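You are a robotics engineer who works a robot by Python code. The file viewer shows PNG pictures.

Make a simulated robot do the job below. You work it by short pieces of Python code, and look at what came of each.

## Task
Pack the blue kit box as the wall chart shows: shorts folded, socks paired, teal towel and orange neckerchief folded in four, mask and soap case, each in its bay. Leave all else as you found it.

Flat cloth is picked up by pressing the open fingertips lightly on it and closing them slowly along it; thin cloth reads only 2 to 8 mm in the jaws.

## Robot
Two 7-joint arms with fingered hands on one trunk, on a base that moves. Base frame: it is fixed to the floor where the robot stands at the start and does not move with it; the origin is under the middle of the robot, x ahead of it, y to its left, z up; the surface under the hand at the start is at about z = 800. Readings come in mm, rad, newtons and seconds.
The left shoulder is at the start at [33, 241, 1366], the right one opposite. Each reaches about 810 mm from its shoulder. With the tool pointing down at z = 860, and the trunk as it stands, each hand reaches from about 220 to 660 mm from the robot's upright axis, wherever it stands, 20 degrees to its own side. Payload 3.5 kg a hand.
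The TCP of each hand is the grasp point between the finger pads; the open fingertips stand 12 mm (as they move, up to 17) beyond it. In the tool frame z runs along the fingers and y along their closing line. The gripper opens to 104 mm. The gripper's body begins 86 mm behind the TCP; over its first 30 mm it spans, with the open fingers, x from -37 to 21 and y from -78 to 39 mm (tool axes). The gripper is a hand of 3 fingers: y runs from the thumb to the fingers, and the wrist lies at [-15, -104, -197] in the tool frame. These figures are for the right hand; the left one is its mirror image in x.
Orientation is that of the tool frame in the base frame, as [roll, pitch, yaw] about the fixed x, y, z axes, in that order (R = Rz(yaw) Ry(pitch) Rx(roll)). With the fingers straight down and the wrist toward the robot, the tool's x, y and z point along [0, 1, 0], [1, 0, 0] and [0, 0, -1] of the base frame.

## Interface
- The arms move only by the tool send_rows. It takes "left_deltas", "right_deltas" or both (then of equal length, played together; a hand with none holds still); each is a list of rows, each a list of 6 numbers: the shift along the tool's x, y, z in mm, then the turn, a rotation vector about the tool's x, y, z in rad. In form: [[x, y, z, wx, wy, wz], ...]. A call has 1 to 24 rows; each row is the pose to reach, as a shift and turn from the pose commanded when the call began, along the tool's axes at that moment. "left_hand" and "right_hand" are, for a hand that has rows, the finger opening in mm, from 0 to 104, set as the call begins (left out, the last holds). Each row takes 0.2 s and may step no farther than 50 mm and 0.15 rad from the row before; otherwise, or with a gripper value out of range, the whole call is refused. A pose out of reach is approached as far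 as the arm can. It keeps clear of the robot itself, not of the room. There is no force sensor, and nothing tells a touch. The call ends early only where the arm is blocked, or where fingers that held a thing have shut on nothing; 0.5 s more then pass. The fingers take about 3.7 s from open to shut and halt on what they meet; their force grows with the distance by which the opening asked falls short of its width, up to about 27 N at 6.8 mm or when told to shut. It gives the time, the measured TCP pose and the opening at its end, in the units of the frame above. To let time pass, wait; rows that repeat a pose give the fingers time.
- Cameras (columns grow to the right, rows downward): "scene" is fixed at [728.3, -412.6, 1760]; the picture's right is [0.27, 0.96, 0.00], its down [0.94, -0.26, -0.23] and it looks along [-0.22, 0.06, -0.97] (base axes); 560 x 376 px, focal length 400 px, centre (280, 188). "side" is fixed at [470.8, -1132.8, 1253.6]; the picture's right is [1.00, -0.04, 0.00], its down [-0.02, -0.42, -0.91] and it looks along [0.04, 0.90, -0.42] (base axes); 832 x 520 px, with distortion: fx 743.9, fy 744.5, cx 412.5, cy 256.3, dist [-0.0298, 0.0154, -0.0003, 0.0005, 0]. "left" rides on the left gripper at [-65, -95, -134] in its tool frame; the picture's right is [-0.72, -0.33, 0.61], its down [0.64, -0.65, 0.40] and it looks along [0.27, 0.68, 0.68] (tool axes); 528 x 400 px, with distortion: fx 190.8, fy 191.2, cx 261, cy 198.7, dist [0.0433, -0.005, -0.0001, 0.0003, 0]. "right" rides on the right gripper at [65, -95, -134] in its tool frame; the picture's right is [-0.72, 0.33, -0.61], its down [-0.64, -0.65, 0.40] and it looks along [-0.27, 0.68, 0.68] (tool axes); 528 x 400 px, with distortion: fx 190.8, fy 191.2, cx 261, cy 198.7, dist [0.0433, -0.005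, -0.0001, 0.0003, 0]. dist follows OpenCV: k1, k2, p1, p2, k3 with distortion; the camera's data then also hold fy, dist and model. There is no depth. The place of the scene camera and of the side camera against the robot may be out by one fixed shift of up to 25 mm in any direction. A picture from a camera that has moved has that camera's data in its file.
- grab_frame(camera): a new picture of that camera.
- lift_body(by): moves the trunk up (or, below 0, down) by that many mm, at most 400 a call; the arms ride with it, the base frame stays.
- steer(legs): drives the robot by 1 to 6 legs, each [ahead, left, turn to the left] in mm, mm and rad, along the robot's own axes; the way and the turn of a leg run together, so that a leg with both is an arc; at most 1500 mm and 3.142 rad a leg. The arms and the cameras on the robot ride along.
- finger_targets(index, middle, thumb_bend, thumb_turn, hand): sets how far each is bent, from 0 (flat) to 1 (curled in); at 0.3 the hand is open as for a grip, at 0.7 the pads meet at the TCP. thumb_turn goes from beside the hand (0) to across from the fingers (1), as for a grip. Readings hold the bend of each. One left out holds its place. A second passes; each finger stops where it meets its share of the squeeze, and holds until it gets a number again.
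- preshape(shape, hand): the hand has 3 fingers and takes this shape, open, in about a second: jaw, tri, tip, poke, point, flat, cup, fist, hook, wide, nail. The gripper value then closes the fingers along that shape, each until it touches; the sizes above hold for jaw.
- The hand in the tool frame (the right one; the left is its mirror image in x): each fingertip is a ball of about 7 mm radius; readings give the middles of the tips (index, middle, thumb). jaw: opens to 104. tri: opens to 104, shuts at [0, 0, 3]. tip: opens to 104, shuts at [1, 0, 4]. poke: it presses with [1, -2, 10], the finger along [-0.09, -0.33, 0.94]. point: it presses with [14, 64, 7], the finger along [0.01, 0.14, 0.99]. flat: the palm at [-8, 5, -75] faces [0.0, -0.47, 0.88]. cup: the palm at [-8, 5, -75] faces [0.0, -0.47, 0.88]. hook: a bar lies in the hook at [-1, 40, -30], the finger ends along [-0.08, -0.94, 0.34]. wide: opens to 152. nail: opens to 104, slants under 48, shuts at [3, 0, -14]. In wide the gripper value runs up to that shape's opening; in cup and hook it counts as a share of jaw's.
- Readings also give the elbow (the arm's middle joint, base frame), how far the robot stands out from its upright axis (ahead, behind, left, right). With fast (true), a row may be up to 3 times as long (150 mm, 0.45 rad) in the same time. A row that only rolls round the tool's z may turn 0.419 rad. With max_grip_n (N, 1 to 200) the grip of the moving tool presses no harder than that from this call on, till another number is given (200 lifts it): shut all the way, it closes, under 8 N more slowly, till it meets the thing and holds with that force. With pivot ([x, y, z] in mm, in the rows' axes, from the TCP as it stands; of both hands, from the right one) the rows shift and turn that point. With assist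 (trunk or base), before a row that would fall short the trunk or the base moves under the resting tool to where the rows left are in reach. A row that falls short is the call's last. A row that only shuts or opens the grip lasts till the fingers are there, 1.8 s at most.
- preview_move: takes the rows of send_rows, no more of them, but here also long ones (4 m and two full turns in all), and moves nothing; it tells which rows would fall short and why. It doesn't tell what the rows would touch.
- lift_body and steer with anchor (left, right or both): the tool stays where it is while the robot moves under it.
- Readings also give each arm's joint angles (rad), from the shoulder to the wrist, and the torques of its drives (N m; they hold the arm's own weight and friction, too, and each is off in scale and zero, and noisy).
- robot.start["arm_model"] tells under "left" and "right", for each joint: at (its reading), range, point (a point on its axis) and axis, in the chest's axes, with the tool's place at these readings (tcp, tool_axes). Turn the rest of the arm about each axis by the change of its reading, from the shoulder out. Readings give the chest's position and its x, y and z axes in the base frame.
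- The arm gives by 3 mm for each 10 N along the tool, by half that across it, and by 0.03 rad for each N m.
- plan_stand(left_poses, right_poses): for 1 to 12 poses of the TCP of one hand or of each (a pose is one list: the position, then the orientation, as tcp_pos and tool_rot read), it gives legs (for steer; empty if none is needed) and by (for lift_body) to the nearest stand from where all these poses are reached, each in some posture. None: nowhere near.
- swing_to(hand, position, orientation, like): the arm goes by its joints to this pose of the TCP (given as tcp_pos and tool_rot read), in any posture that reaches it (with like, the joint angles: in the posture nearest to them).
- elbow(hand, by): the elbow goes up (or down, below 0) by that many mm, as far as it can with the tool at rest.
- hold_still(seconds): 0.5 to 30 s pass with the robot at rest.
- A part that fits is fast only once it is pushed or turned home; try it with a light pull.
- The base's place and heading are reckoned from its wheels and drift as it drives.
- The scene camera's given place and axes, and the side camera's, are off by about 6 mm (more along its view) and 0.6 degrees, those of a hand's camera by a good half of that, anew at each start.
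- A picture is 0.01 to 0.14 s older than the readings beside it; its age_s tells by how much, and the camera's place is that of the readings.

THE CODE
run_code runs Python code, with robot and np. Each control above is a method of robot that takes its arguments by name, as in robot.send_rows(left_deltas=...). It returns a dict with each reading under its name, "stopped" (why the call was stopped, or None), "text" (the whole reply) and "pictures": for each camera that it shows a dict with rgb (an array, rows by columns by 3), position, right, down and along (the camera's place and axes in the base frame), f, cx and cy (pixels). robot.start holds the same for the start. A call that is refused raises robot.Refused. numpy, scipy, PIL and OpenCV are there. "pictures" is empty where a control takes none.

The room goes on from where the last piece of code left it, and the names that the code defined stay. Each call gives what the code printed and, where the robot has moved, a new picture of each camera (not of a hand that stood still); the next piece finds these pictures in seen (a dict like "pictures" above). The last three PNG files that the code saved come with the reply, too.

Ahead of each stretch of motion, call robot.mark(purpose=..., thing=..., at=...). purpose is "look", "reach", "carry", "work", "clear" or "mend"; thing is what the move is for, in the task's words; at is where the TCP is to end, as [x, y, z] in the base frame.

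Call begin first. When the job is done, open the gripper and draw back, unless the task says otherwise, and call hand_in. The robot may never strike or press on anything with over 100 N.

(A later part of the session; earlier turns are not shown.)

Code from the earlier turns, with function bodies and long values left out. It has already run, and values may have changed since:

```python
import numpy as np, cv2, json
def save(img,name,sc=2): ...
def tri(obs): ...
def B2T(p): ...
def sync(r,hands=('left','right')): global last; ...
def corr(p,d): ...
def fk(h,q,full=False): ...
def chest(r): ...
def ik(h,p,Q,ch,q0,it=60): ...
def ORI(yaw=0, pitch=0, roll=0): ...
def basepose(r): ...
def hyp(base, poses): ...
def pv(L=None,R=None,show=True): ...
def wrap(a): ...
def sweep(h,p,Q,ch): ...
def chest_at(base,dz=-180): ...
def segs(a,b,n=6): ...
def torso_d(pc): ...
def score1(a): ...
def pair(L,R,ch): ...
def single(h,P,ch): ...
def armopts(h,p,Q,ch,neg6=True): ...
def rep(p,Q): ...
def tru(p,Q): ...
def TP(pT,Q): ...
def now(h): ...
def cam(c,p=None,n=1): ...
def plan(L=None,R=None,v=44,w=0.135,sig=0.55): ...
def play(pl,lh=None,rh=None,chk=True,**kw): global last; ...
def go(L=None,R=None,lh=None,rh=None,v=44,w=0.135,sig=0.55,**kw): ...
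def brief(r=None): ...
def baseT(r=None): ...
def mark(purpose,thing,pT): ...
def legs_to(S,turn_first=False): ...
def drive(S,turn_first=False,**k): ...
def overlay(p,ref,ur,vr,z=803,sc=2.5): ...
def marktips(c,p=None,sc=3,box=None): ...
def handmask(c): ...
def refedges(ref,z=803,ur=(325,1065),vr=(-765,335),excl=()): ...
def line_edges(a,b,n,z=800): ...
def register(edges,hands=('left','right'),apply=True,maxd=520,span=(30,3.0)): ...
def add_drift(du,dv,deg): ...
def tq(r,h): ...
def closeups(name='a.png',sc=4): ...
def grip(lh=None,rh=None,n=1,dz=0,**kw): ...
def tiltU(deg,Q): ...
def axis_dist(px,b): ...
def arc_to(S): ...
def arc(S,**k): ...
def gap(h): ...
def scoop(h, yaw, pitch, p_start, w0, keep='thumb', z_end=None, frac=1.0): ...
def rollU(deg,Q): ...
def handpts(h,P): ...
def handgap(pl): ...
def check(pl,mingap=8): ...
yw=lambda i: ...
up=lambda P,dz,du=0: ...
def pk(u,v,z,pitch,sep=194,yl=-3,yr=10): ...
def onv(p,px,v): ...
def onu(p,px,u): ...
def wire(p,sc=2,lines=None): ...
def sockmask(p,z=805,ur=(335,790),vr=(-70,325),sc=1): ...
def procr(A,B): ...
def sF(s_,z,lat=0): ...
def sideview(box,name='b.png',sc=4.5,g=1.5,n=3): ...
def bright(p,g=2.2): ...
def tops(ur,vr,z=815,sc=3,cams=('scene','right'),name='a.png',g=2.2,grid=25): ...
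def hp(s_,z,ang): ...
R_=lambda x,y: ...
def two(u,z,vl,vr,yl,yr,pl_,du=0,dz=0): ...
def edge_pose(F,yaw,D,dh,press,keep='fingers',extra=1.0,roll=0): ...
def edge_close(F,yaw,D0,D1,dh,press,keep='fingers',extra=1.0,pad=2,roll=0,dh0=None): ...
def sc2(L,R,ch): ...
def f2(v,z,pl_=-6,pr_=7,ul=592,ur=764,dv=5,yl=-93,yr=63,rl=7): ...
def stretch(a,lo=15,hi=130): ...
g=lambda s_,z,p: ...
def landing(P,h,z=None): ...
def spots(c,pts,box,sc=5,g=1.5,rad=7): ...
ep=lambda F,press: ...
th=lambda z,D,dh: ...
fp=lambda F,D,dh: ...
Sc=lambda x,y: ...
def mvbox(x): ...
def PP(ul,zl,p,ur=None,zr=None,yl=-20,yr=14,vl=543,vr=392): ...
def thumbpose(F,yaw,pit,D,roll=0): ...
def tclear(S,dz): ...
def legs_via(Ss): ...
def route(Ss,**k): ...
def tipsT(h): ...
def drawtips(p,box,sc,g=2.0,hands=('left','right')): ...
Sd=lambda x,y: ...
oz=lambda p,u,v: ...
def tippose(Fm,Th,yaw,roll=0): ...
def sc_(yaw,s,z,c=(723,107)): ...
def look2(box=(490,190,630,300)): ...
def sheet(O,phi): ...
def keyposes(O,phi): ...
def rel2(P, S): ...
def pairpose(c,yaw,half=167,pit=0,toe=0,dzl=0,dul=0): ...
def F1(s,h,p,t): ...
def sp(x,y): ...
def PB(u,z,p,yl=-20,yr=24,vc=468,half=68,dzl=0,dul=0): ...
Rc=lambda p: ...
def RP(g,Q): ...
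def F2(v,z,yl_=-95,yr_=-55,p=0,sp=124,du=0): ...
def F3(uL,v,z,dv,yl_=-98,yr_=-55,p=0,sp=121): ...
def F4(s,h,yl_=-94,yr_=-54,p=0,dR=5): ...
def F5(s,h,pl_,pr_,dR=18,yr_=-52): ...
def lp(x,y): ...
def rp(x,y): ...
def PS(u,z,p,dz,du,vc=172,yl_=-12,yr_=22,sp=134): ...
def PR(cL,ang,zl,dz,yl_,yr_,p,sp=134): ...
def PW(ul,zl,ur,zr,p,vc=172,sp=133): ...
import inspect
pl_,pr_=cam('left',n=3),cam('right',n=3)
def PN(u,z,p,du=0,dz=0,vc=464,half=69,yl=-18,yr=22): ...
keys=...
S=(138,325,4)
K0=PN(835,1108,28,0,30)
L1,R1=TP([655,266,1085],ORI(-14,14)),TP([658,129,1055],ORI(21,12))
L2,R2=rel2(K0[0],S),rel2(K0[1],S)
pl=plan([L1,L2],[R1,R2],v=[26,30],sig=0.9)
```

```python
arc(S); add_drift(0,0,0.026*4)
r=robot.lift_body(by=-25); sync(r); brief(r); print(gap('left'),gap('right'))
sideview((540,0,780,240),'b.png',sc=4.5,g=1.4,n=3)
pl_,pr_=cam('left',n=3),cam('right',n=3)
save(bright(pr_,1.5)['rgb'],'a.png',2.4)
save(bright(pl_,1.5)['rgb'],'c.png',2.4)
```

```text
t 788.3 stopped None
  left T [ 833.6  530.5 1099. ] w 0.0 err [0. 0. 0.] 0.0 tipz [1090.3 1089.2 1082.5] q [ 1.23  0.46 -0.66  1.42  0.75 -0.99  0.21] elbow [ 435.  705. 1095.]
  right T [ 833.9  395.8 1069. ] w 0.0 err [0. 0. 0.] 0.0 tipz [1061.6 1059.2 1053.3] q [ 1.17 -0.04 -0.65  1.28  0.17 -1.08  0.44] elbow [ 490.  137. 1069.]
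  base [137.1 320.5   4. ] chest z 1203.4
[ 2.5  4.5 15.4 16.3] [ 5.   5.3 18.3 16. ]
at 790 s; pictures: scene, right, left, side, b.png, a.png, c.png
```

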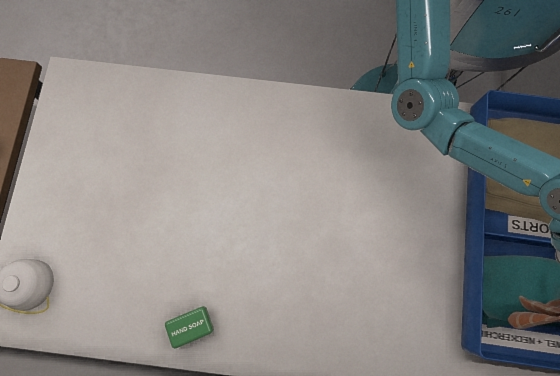

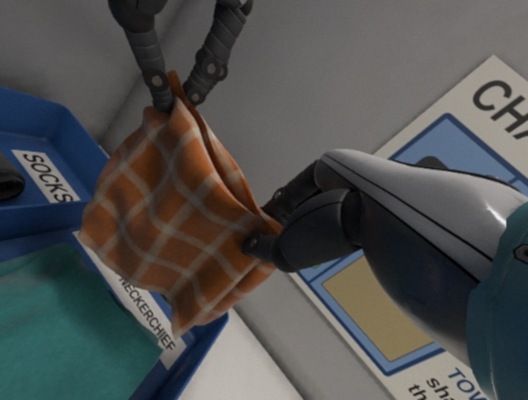

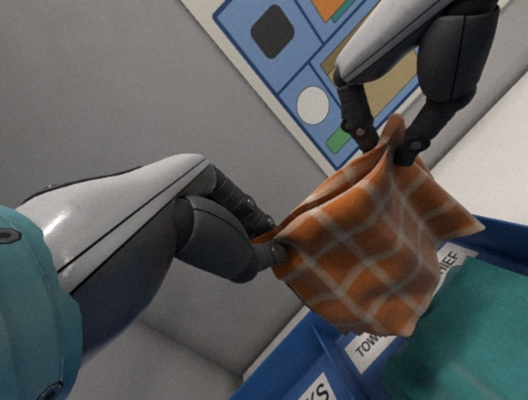

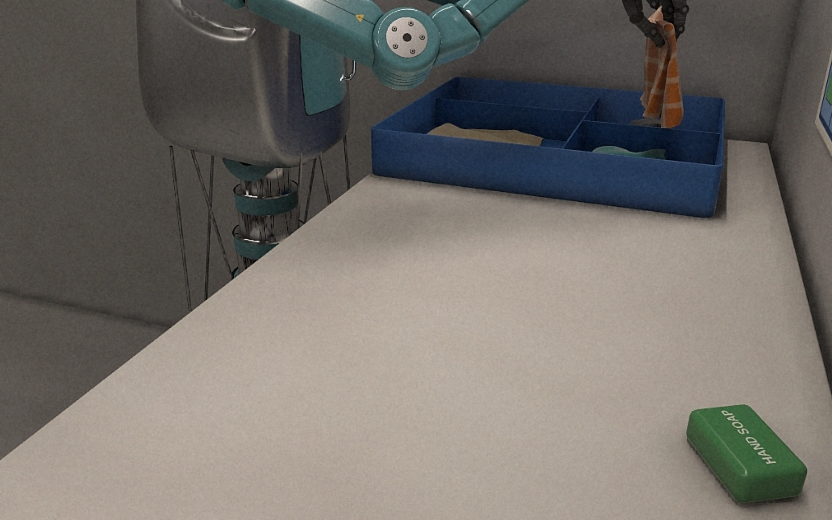

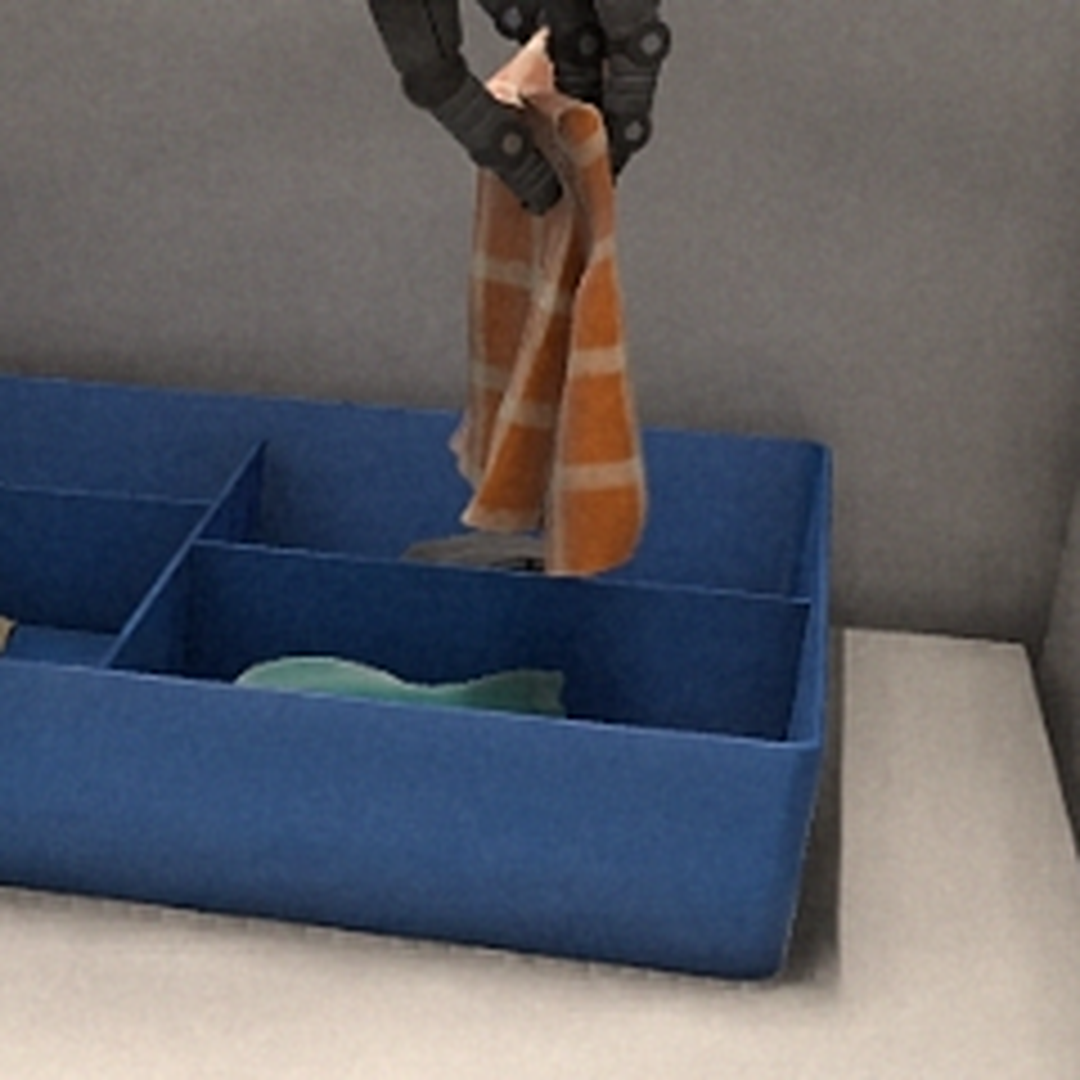

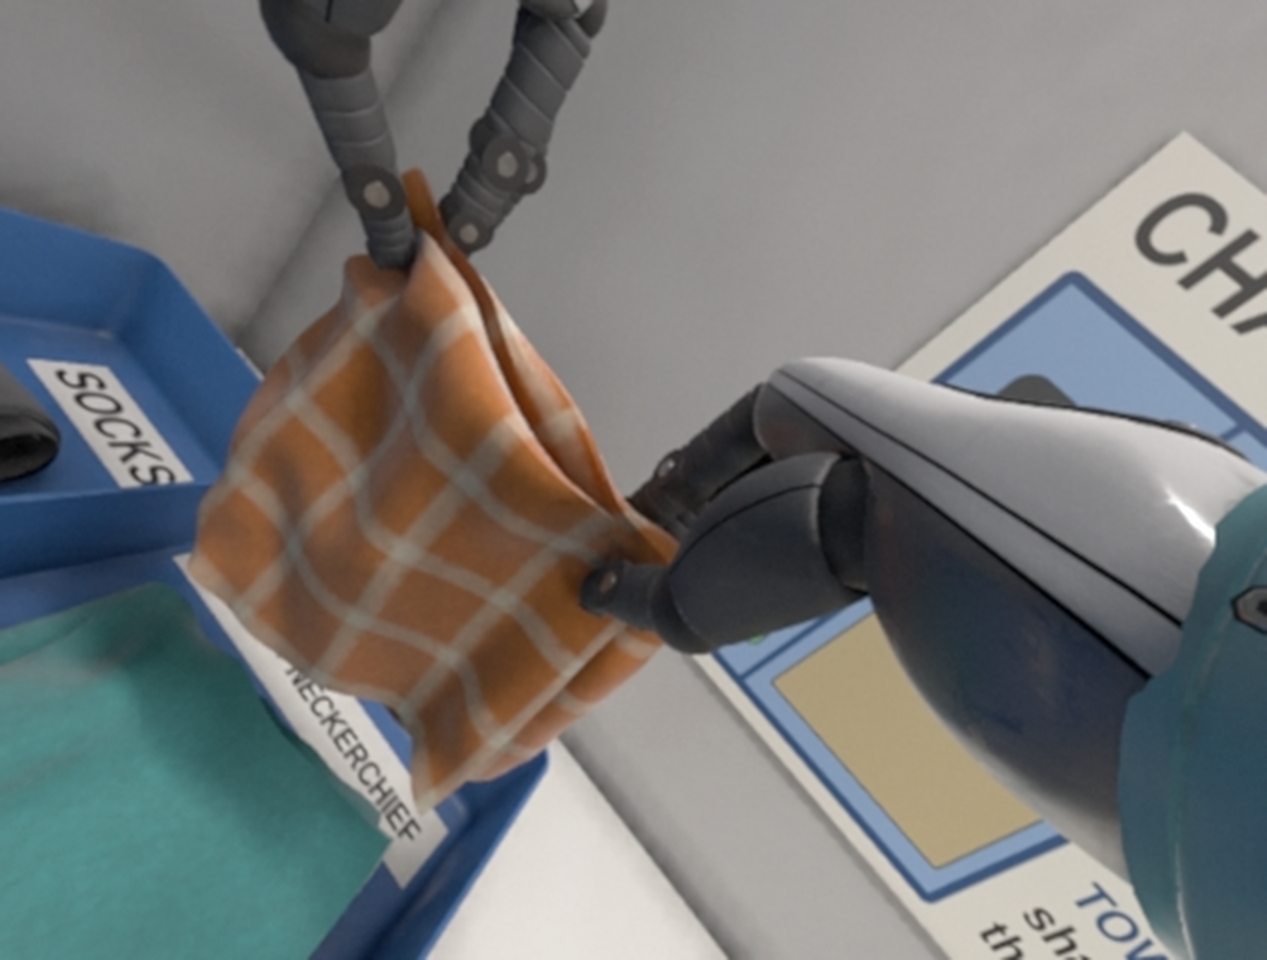

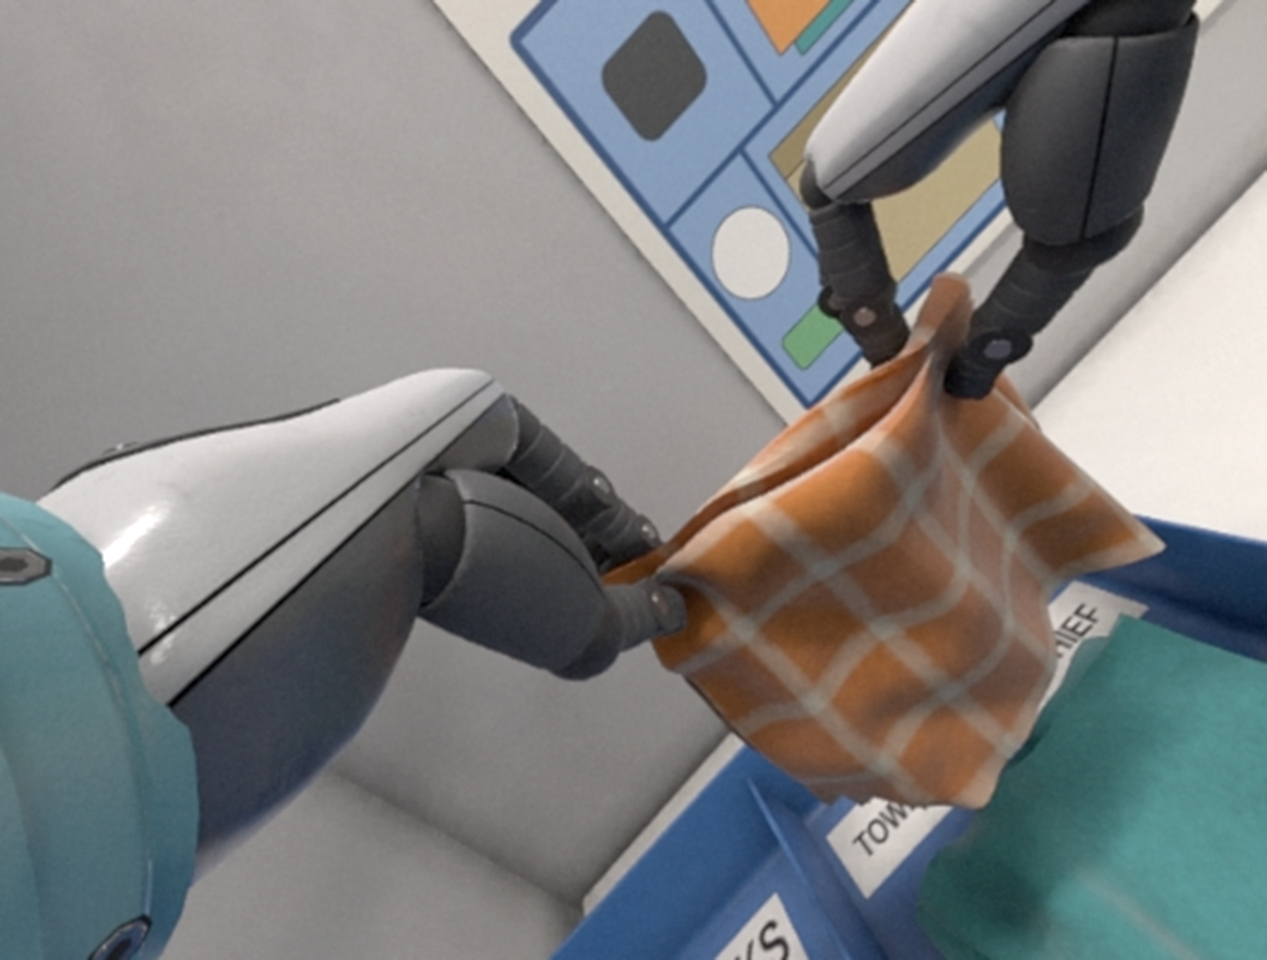

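```python
ps_=cam('side',n=3); pc_=cam('scene',n=3)
pairs=[((1163,547),(422,810)),((1052,585),(412,712)),((1050,680),(395,705)),((1008,750),(322,672)),((912,797),(238,618)),((985,805),(275,648)),((830,800),(192,562)),((668,668),(348,262)),((745,630),(365,322)),((815,708),(293,400)),((880,757),(240,475)),((882,625),(405,552)),((1012,535),(500,600))]
for a,b in pairs:
    X,e=tri([(pl_,np.array(a)/2.4),(pr_,np.array(b)/2.4)]); print(a,b,np.round(B2T(X),1),e)
save(bright(pc_,1.8)['rgb'][240:376,440:560],'a.png',7)
for px in [(465,522),(550,572),(595,575),(640,530),(452,445),(580,108),(543,32)]:
    print(px,[np.round(onv(ps_,np.array(px)/4.5+[540,0],v)) for v in (370,460,550)])
```

```text
(1163, 547) (422, 810) [813.1 378.3 947.5] [0.8, 0.8]
(1052, 585) (412, 712) [835.6 409.4 944.6] [1.1, 1.1]
(1050, 680) (395, 705) [857.1 426.5 892.6] [15.4, 15.4]
(1008, 750) (322, 672) [866.4 467.4 858.8] [11.5, 11.5]
(912, 797) (238, 618) [888.6 529.4 825.5] [3.8, 3.8]
(985, 805) (275, 648) [868.2 498.5 839.6] [10.9, 10.9]
(830, 800) (192, 562) [878.5 562.1 864.8] [17.9, 17.9]
(668, 668) (348, 262) [ 828.1  550.5 1068.1] [0.0, 0.0]
(745, 630) (365, 322) [ 816.   520.3 1063.6] [0.2, 0.2]
(815, 708) (293, 400) [ 813.7  523.7 1020.9] [0.2, 0.2]
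(880, 757) (240, 475) [811.8 520.8 982.8] [0.7, 0.7]
(882, 625) (405, 552) [865.  472.4 968. ] [1.5, 1.5]
(1012, 535) (500, 600) [ 816.9  421.7 1018.8] [11.1, 11.1]
(465, 522) [array([813., 370., 946.]), array([809., 460., 924.]), array([805., 550., 902.])]
(550, 572) [array([844., 370., 930.]), array([842., 460., 907.]), array([841., 550., 884.])]
(595, 575) [array([859., 370., 931.]), array([859., 460., 908.]), array([858., 550., 885.])]
(640, 530) [array([872., 370., 948.]), array([872., 460., 926.]), array([873., 550., 904.])]
(452, 445) [array([805., 370., 972.]), array([801., 460., 952.]), array([796., 550., 933.])]
(580, 108) [array([ 833.,  370., 1088.]), array([ 831.,  460., 1077.]), array([ 828.,  550., 1066.])]
(543, 32) [array([ 818.,  370., 1112.]), array([ 815.,  460., 1103.]), array([ 811.,  550., 1093.])]
at 790 s; pictures: a.png
```

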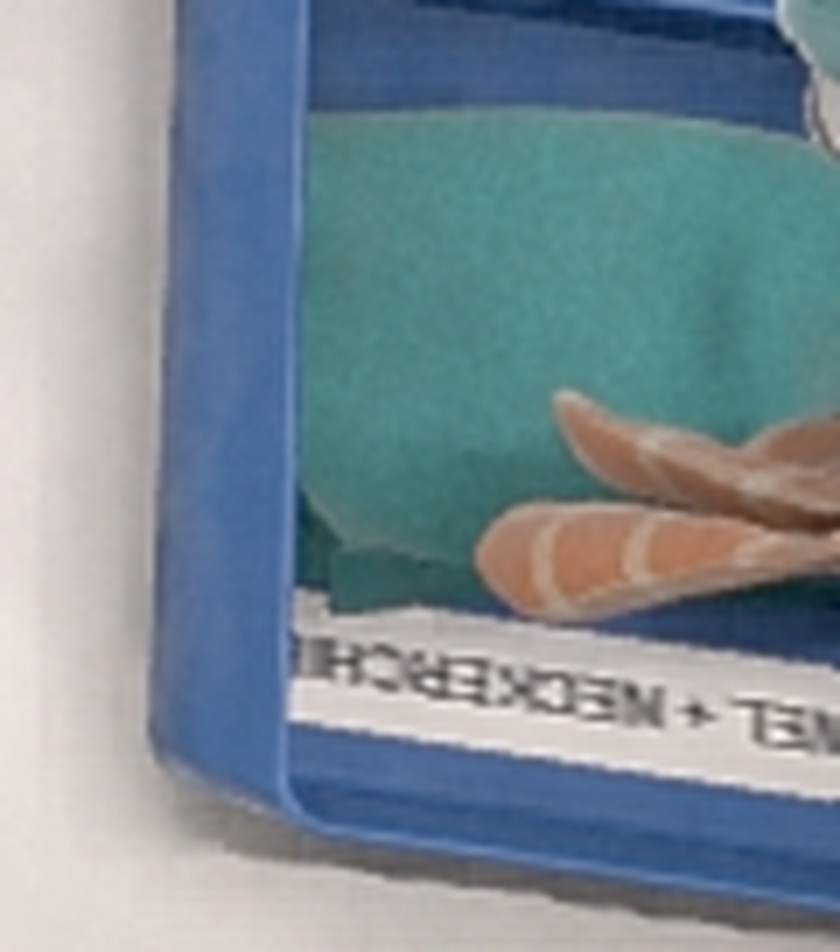

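```python
ch=chest_at(baseT(),-165)
A=PN(880,1045,38,0,30,vc=466,half=70); B=PN(890,1000,42,0,30,vc=466,half=70); C=PN(902,975,44,0,30,vc=466,half=70)
for k in (A,B,C,PN(905,958,44,0,30,vc=466,half=70),PN(860,945,42,12,28,vc=466,half=70)): print(sc2(*k,ch))
mark('carry','orange neckerchief',[902,466,975])
pl=plan([A[0],B[0],C[0]],[A[1],B[1],C[1]],v=[18,14,10],sig=0.8); print(len(pl['left']),handgap(pl).round())
play(pl); brief(); print(gap('left'),gap('right'))
sideview((540,0,780,240),'b.png',sc=4.5,g=1.4,n=3)
pl_,pr_=cam('left',n=3),cam('right',n=3)
save(np.hstack([bright(pl_,1.6)['rgb'][100:400,200:528],bright(pr_,1.6)['rgb'][100:400,0:328]]),'a.png',2.4)
save(bright(cam('scene',n=3),1.8)['rgb'][240:376,440:560],'c.png',6)
```

```text
(79, 139, 95, 79)
(81, 135, 89, 81)
(63, 128, 63, 82)
(39, 106, 39, 82)
(81, 140, 90, 81)
12 [78. 81. 84. 87. 89. 90. 90. 91. 91. 92. 92. 92.]
t 793.3 stopped None
  left T [901.9 535.3 989.9] w 0.0 err [-0.1 -0.7 -0.1] 0.005 tipz [981.8 981.2 970.7] q [ 1.11  0.36 -0.78  0.97  0.97 -0.24 -0.16] elbow [ 431.  674. 1058.]
  right T [901.4 396.7 960.4] w 0.0 err [-0.6  0.7  0.4] 0.005 tipz [955.3 952.6 944.3] q [ 1.12 -0.07 -0.81  0.74 -0.39 -0.31  1.02] elbow [ 479.  149. 1053.]
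  base [137.1 320.5   4. ] chest z 1204.0
[ 2.5  4.5 15.4 16.3] [ 4.4  4.7 17.5 15.2]
at 794 s; pictures: scene, right, left, side, b.png, a.png, c.png
```

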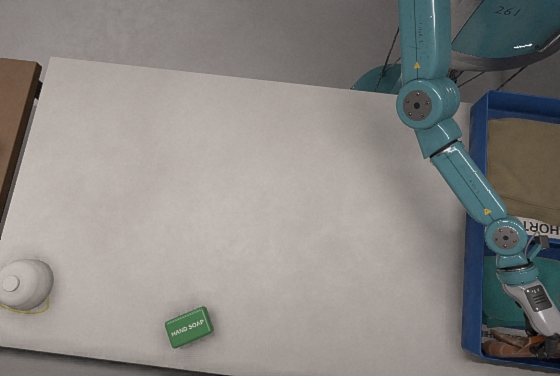

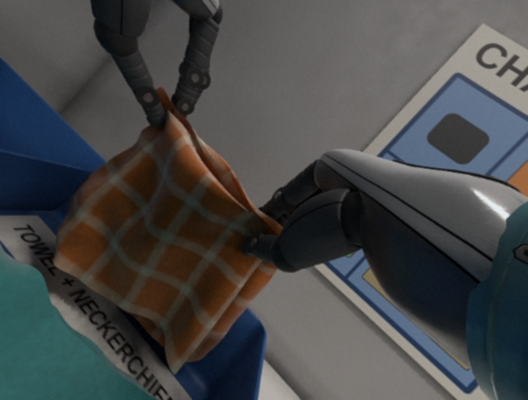

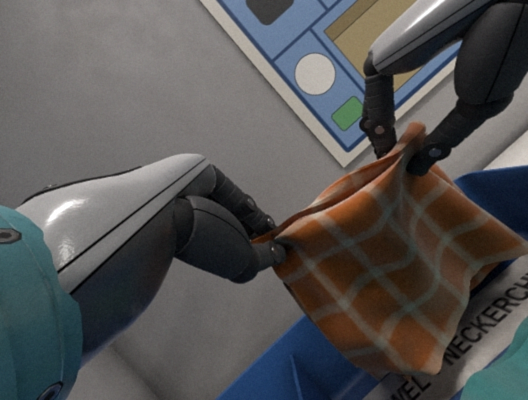

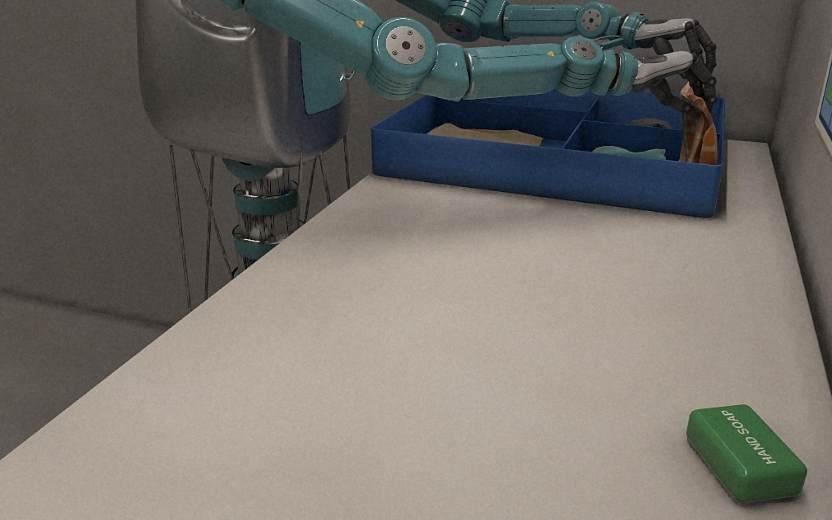

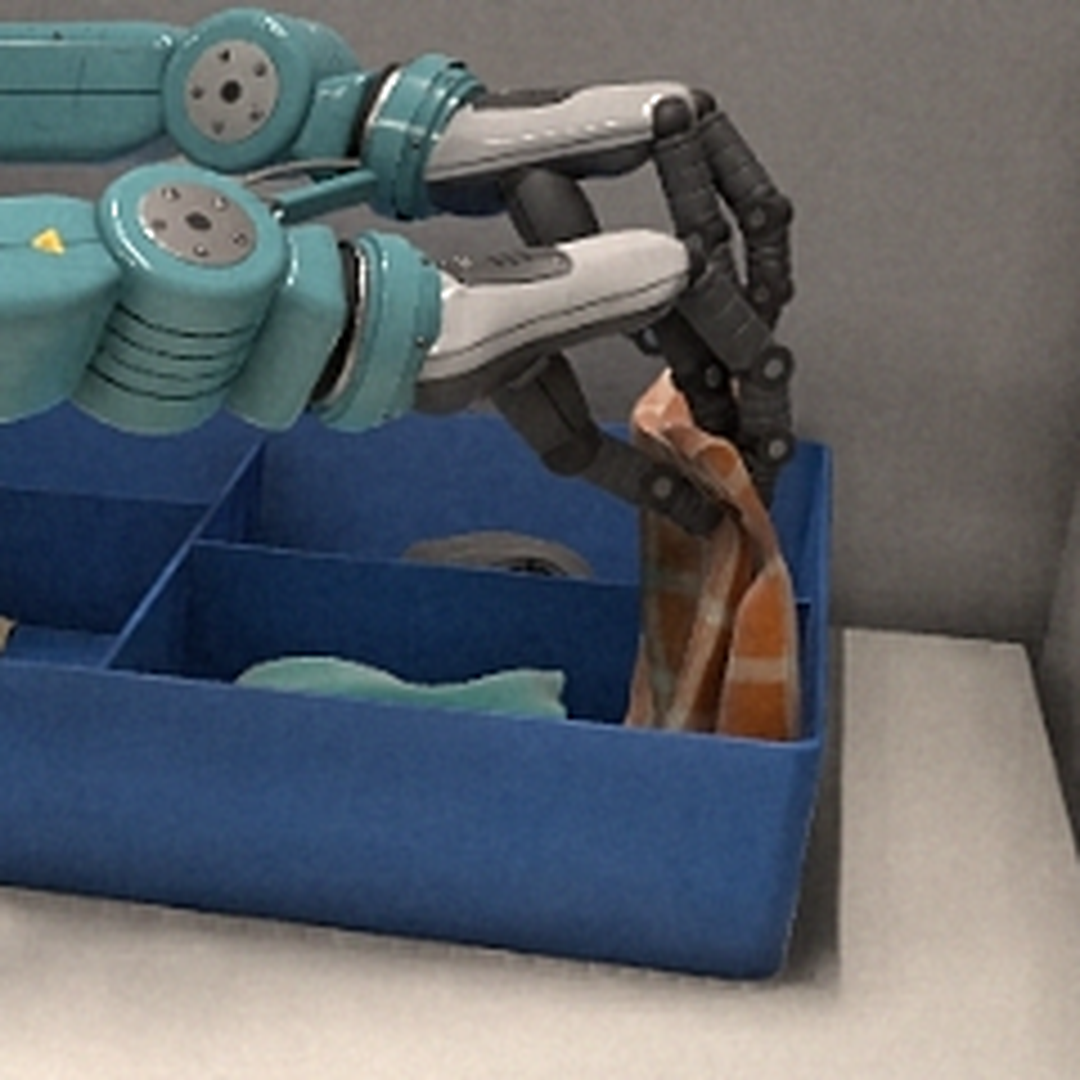

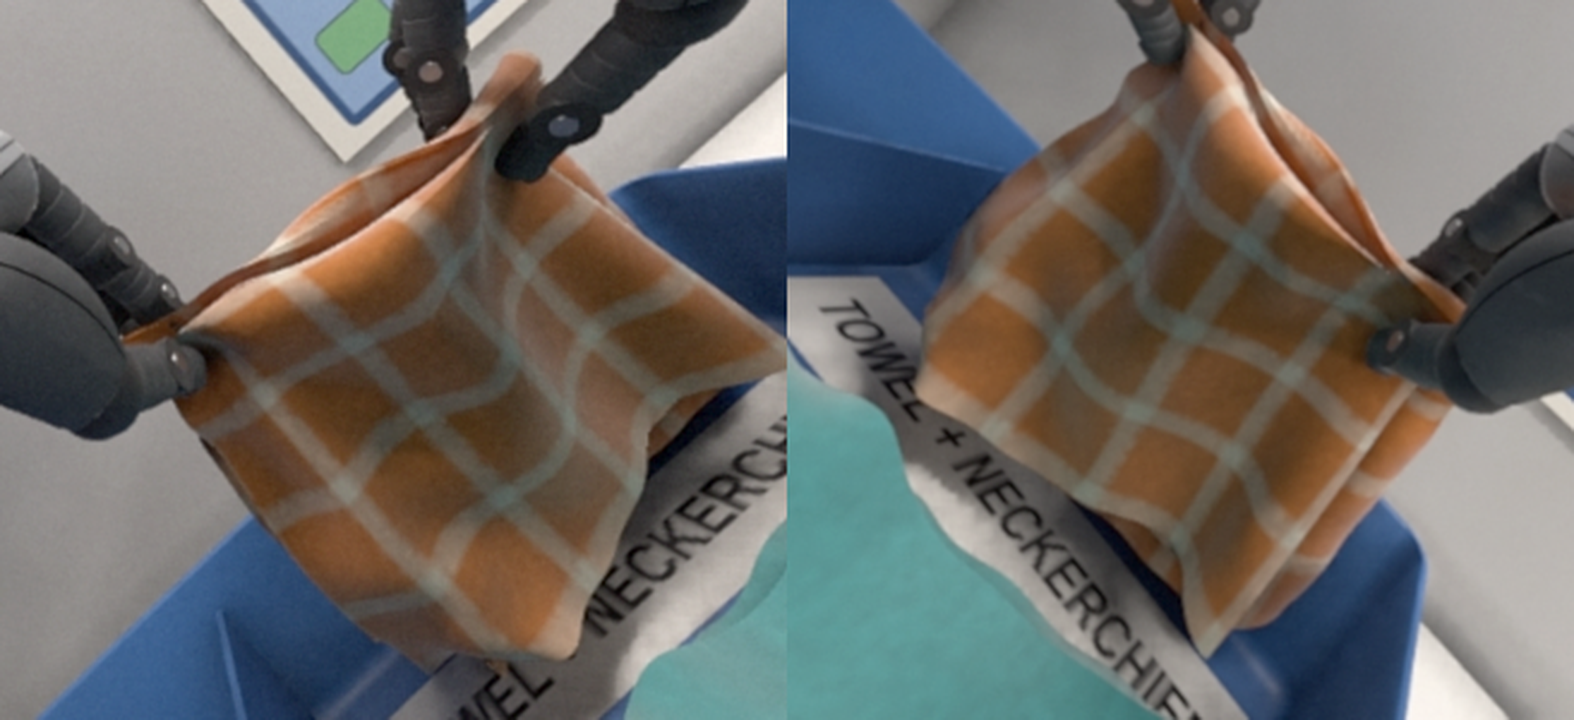

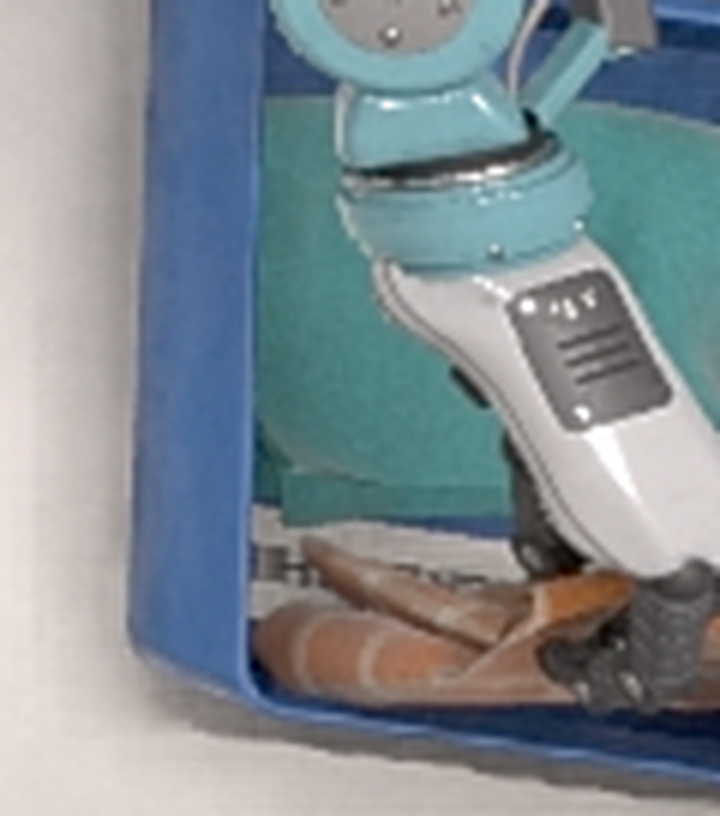

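```python
mark('work','orange neckerchief',[786,466,880])
Ks=[PN(898,960,43,0,30,vc=466,half=70),PN(862,944,41,12,28,vc=466,half=70),PN(823,915,37,22,22,vc=466,half=70),PN(788,882,33,28,16,vc=466,half=70)]
pl=plan([k[0] for k in Ks],[k[1] for k in Ks],v=[7,11,12,12],sig=0.8); print(len(pl['left']),handgap(pl).round())
play(pl); brief(); print(gap('left'),gap('right'))
sideview((520,20,760,240),'b.png',sc=4.5,g=1.4,n=3)
pl_,pr_=cam('left',n=3),cam('right',n=3)
save(np.hstack([bright(pl_,1.6)['rgb'][100:400,200:528],bright(pr_,1.6)['rgb'][100:400,0:328]]),'a.png',2.4)
save(bright(cam('scene',n=3),1.8)['rgb'][240:376,440:560],'c.png',6)
```

```text
18 [92. 92. 91. 91. 91. 91. 91. 90. 90. 90. 89. 89. 88. 88. 87. 87. 86. 86.]
t 798.4 stopped None
  left T [774.3 535.3 889.4] w 0.0 err [ 0.3 -0.7 -0.6] 0.003 tipz [879.6 879.9 872. ] q [ 0.62  0.46 -0.52  1.54  0.5  -0.54  0.12] elbow [330. 699. 968.]
  right T [801.4 396.9 873.4] w 0.0 err [-0.6  0.9 -0.6] 0.004 tipz [866.7 864.2 858.5] q [ 0.93  0.12 -1.06  1.2  -0.23 -0.65  1.07] elbow [ 448.   94. 1001.]
  base [137.2 320.5   4. ] chest z 1203.8
[ 2.9  4.5 15.7 16.3] [ 4.4  4.7 17.5 15.2]
at 798 s; pictures: scene, right, left, side, b.png, a.png, c.png
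```

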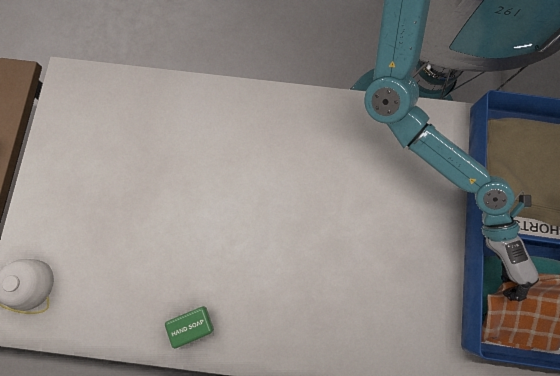

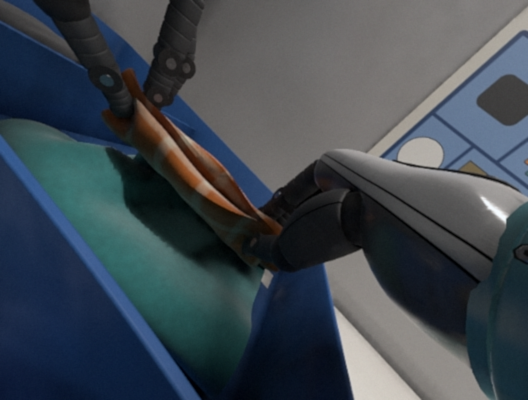

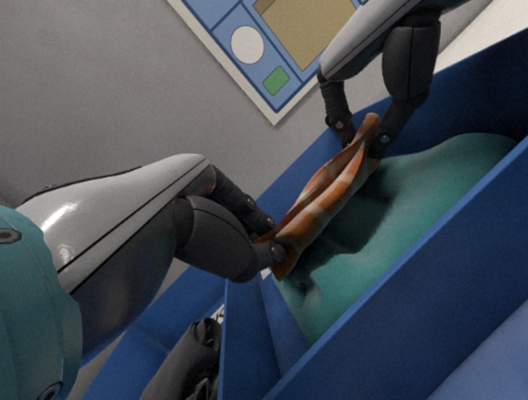

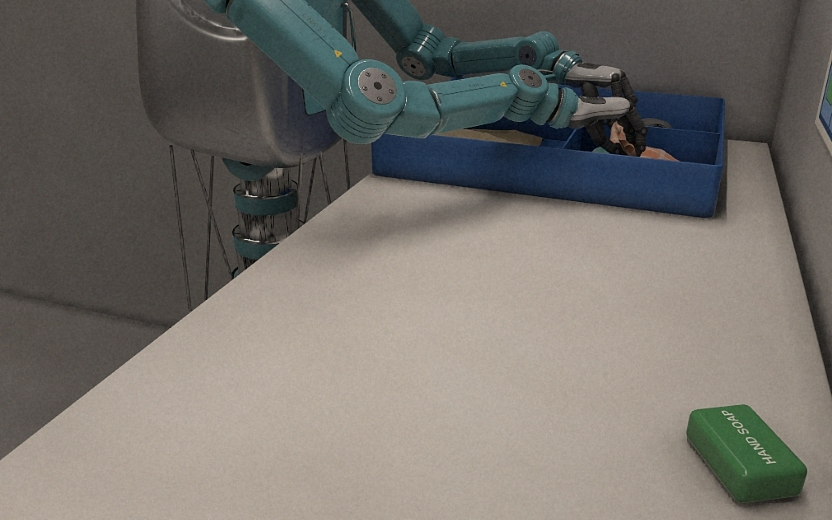

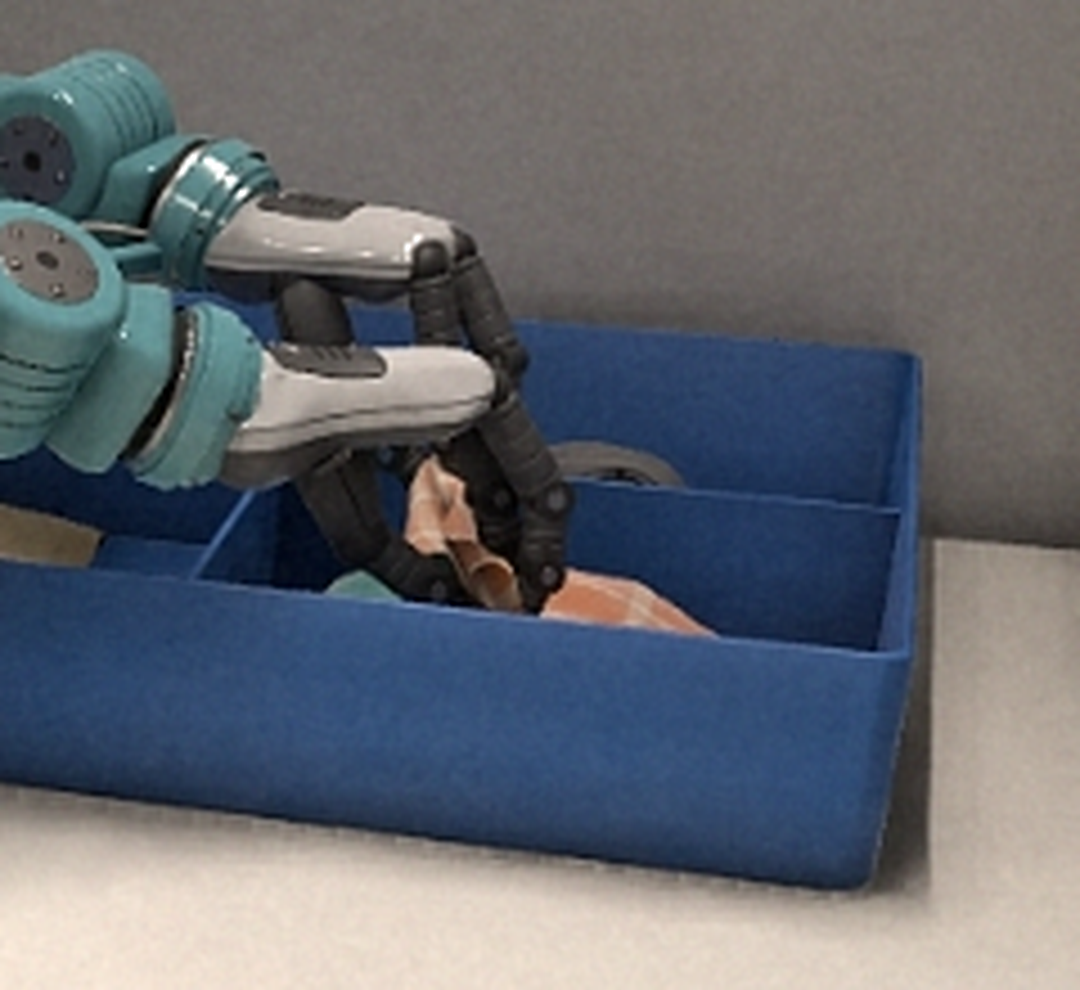

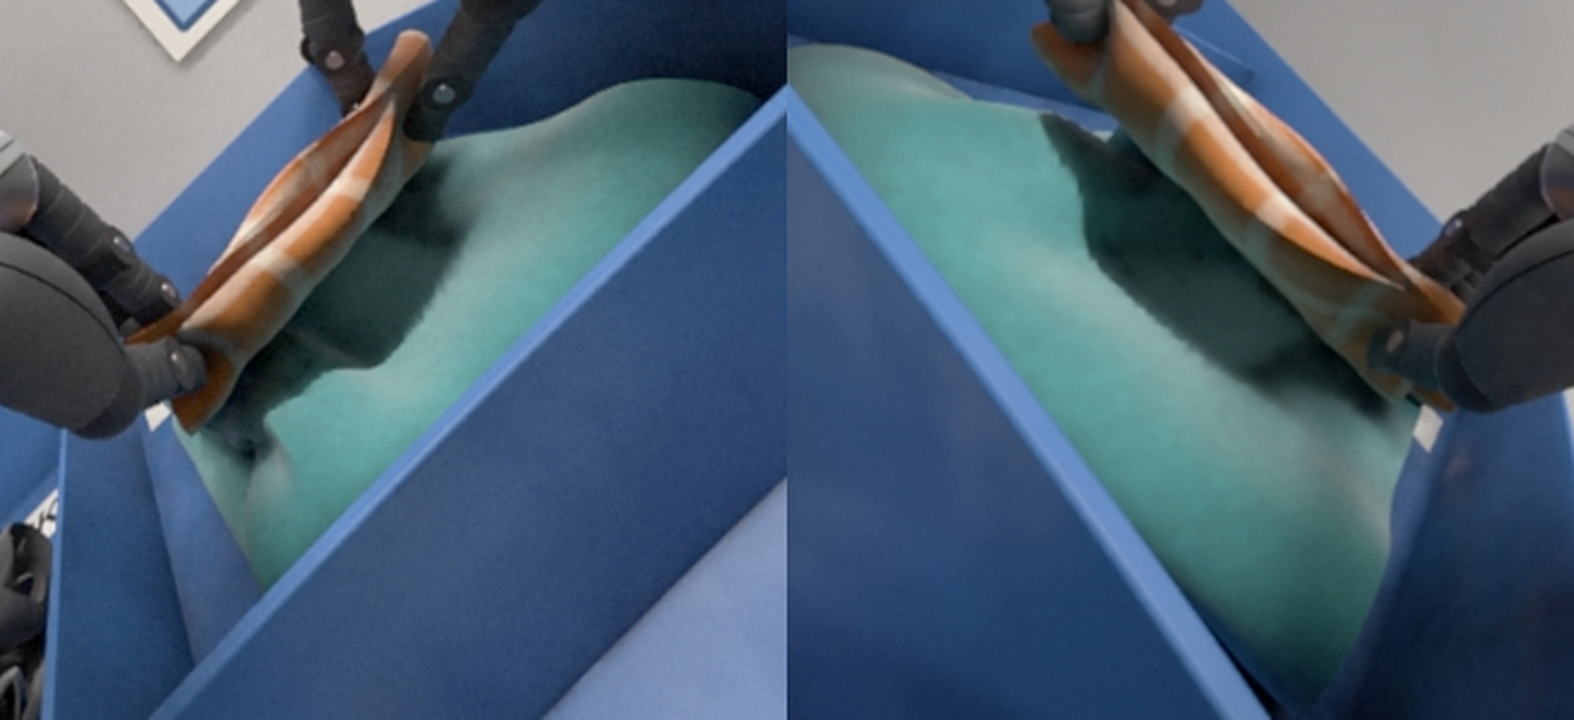

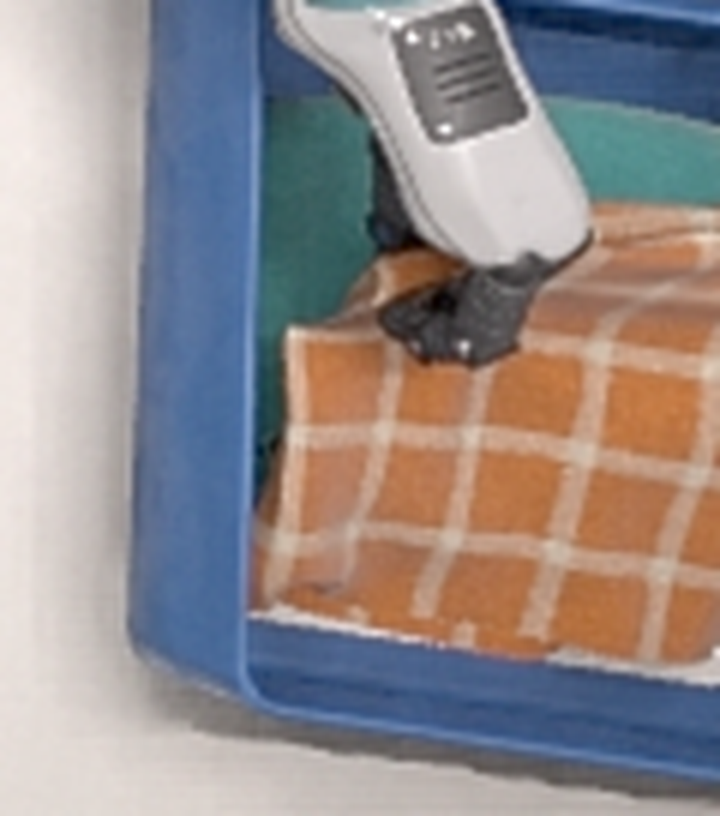

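```python
r=robot.elbow(hand='left',by=70); last=r; brief(r)
Ks=[(TP([760,536,876],ORI(-18,28)),TP([789,396,860],ORI(22,28))),(TP([751,536,864],ORI(-18,23)),TP([780,396,850],ORI(22,24)))]
mark('work','orange neckerchief',[766,466,857])
pl=plan([k[0] for k in Ks],[k[1] for k in Ks],v=[8,6],sig=0.7); print(len(pl['left']),handgap(pl).round())
play(pl); brief(); print(gap('left'),gap('right'))
sideview((520,20,760,240),'b.png',sc=4.5,g=1.4,n=3)
pl_,pr_=cam('left',n=3),cam('right',n=3)
save(np.hstack([bright(pl_,1.6)['rgb'][50:350,200:528],bright(pr_,1.6)['rgb'][50:350,0:328]]),'a.png',2.4)
tops((660,980),(310,630),z=830,sc=3,cams=('scene',),name='c.png')
```

```text
t 799.6 stopped None
  left T [774.6 535.3 889.7] w 0.0 err [ 0.6 -0.7 -0.3] 0.002 tipz [879.9 880.2 872.3] q [ 0.89  0.69 -1.04  1.54  0.18 -0.42  0.87] elbow [ 356.  754. 1031.]
  right T [801.3 396.9 873. ] w 0.0 err [-0.7  0.9 -1. ] 0.005 tipz [866.3 863.8 858.1] q [ 0.93  0.12 -1.07  1.21 -0.23 -0.66  1.06] elbow [ 449.   93. 1000.]
  base [137.1 320.5   4. ] chest z 1203.1
7 [86. 85. 83. 82. 80. 79. 78.]
t 801.6 stopped None
  left T [751.4 535.  864.3] w 0.0 err [ 0.4 -1.   0.3] 0.007 tipz [854.  854.2 848.8] q [ 0.98  0.73 -1.18  1.57  0.38 -0.54  0.8 ] elbow [ 364.  762. 1049.]
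  right T [780.1 397.5 850.4] w 0.0 err [0.1 1.5 0.4] 0.006 tipz [842.5 840.1 836.7] q [ 0.96  0.12 -1.11  1.22 -0.03 -0.77  0.96] elbow [ 452.   95. 1005.]
  base [137.1 320.5   4. ] chest z 1203.2
[ 2.9  4.5 15.7 16.3] [ 4.4  4.7 17.5 15.2]
at 802 s; pictures: scene, right, left, side, b.png, a.png, c.png
```

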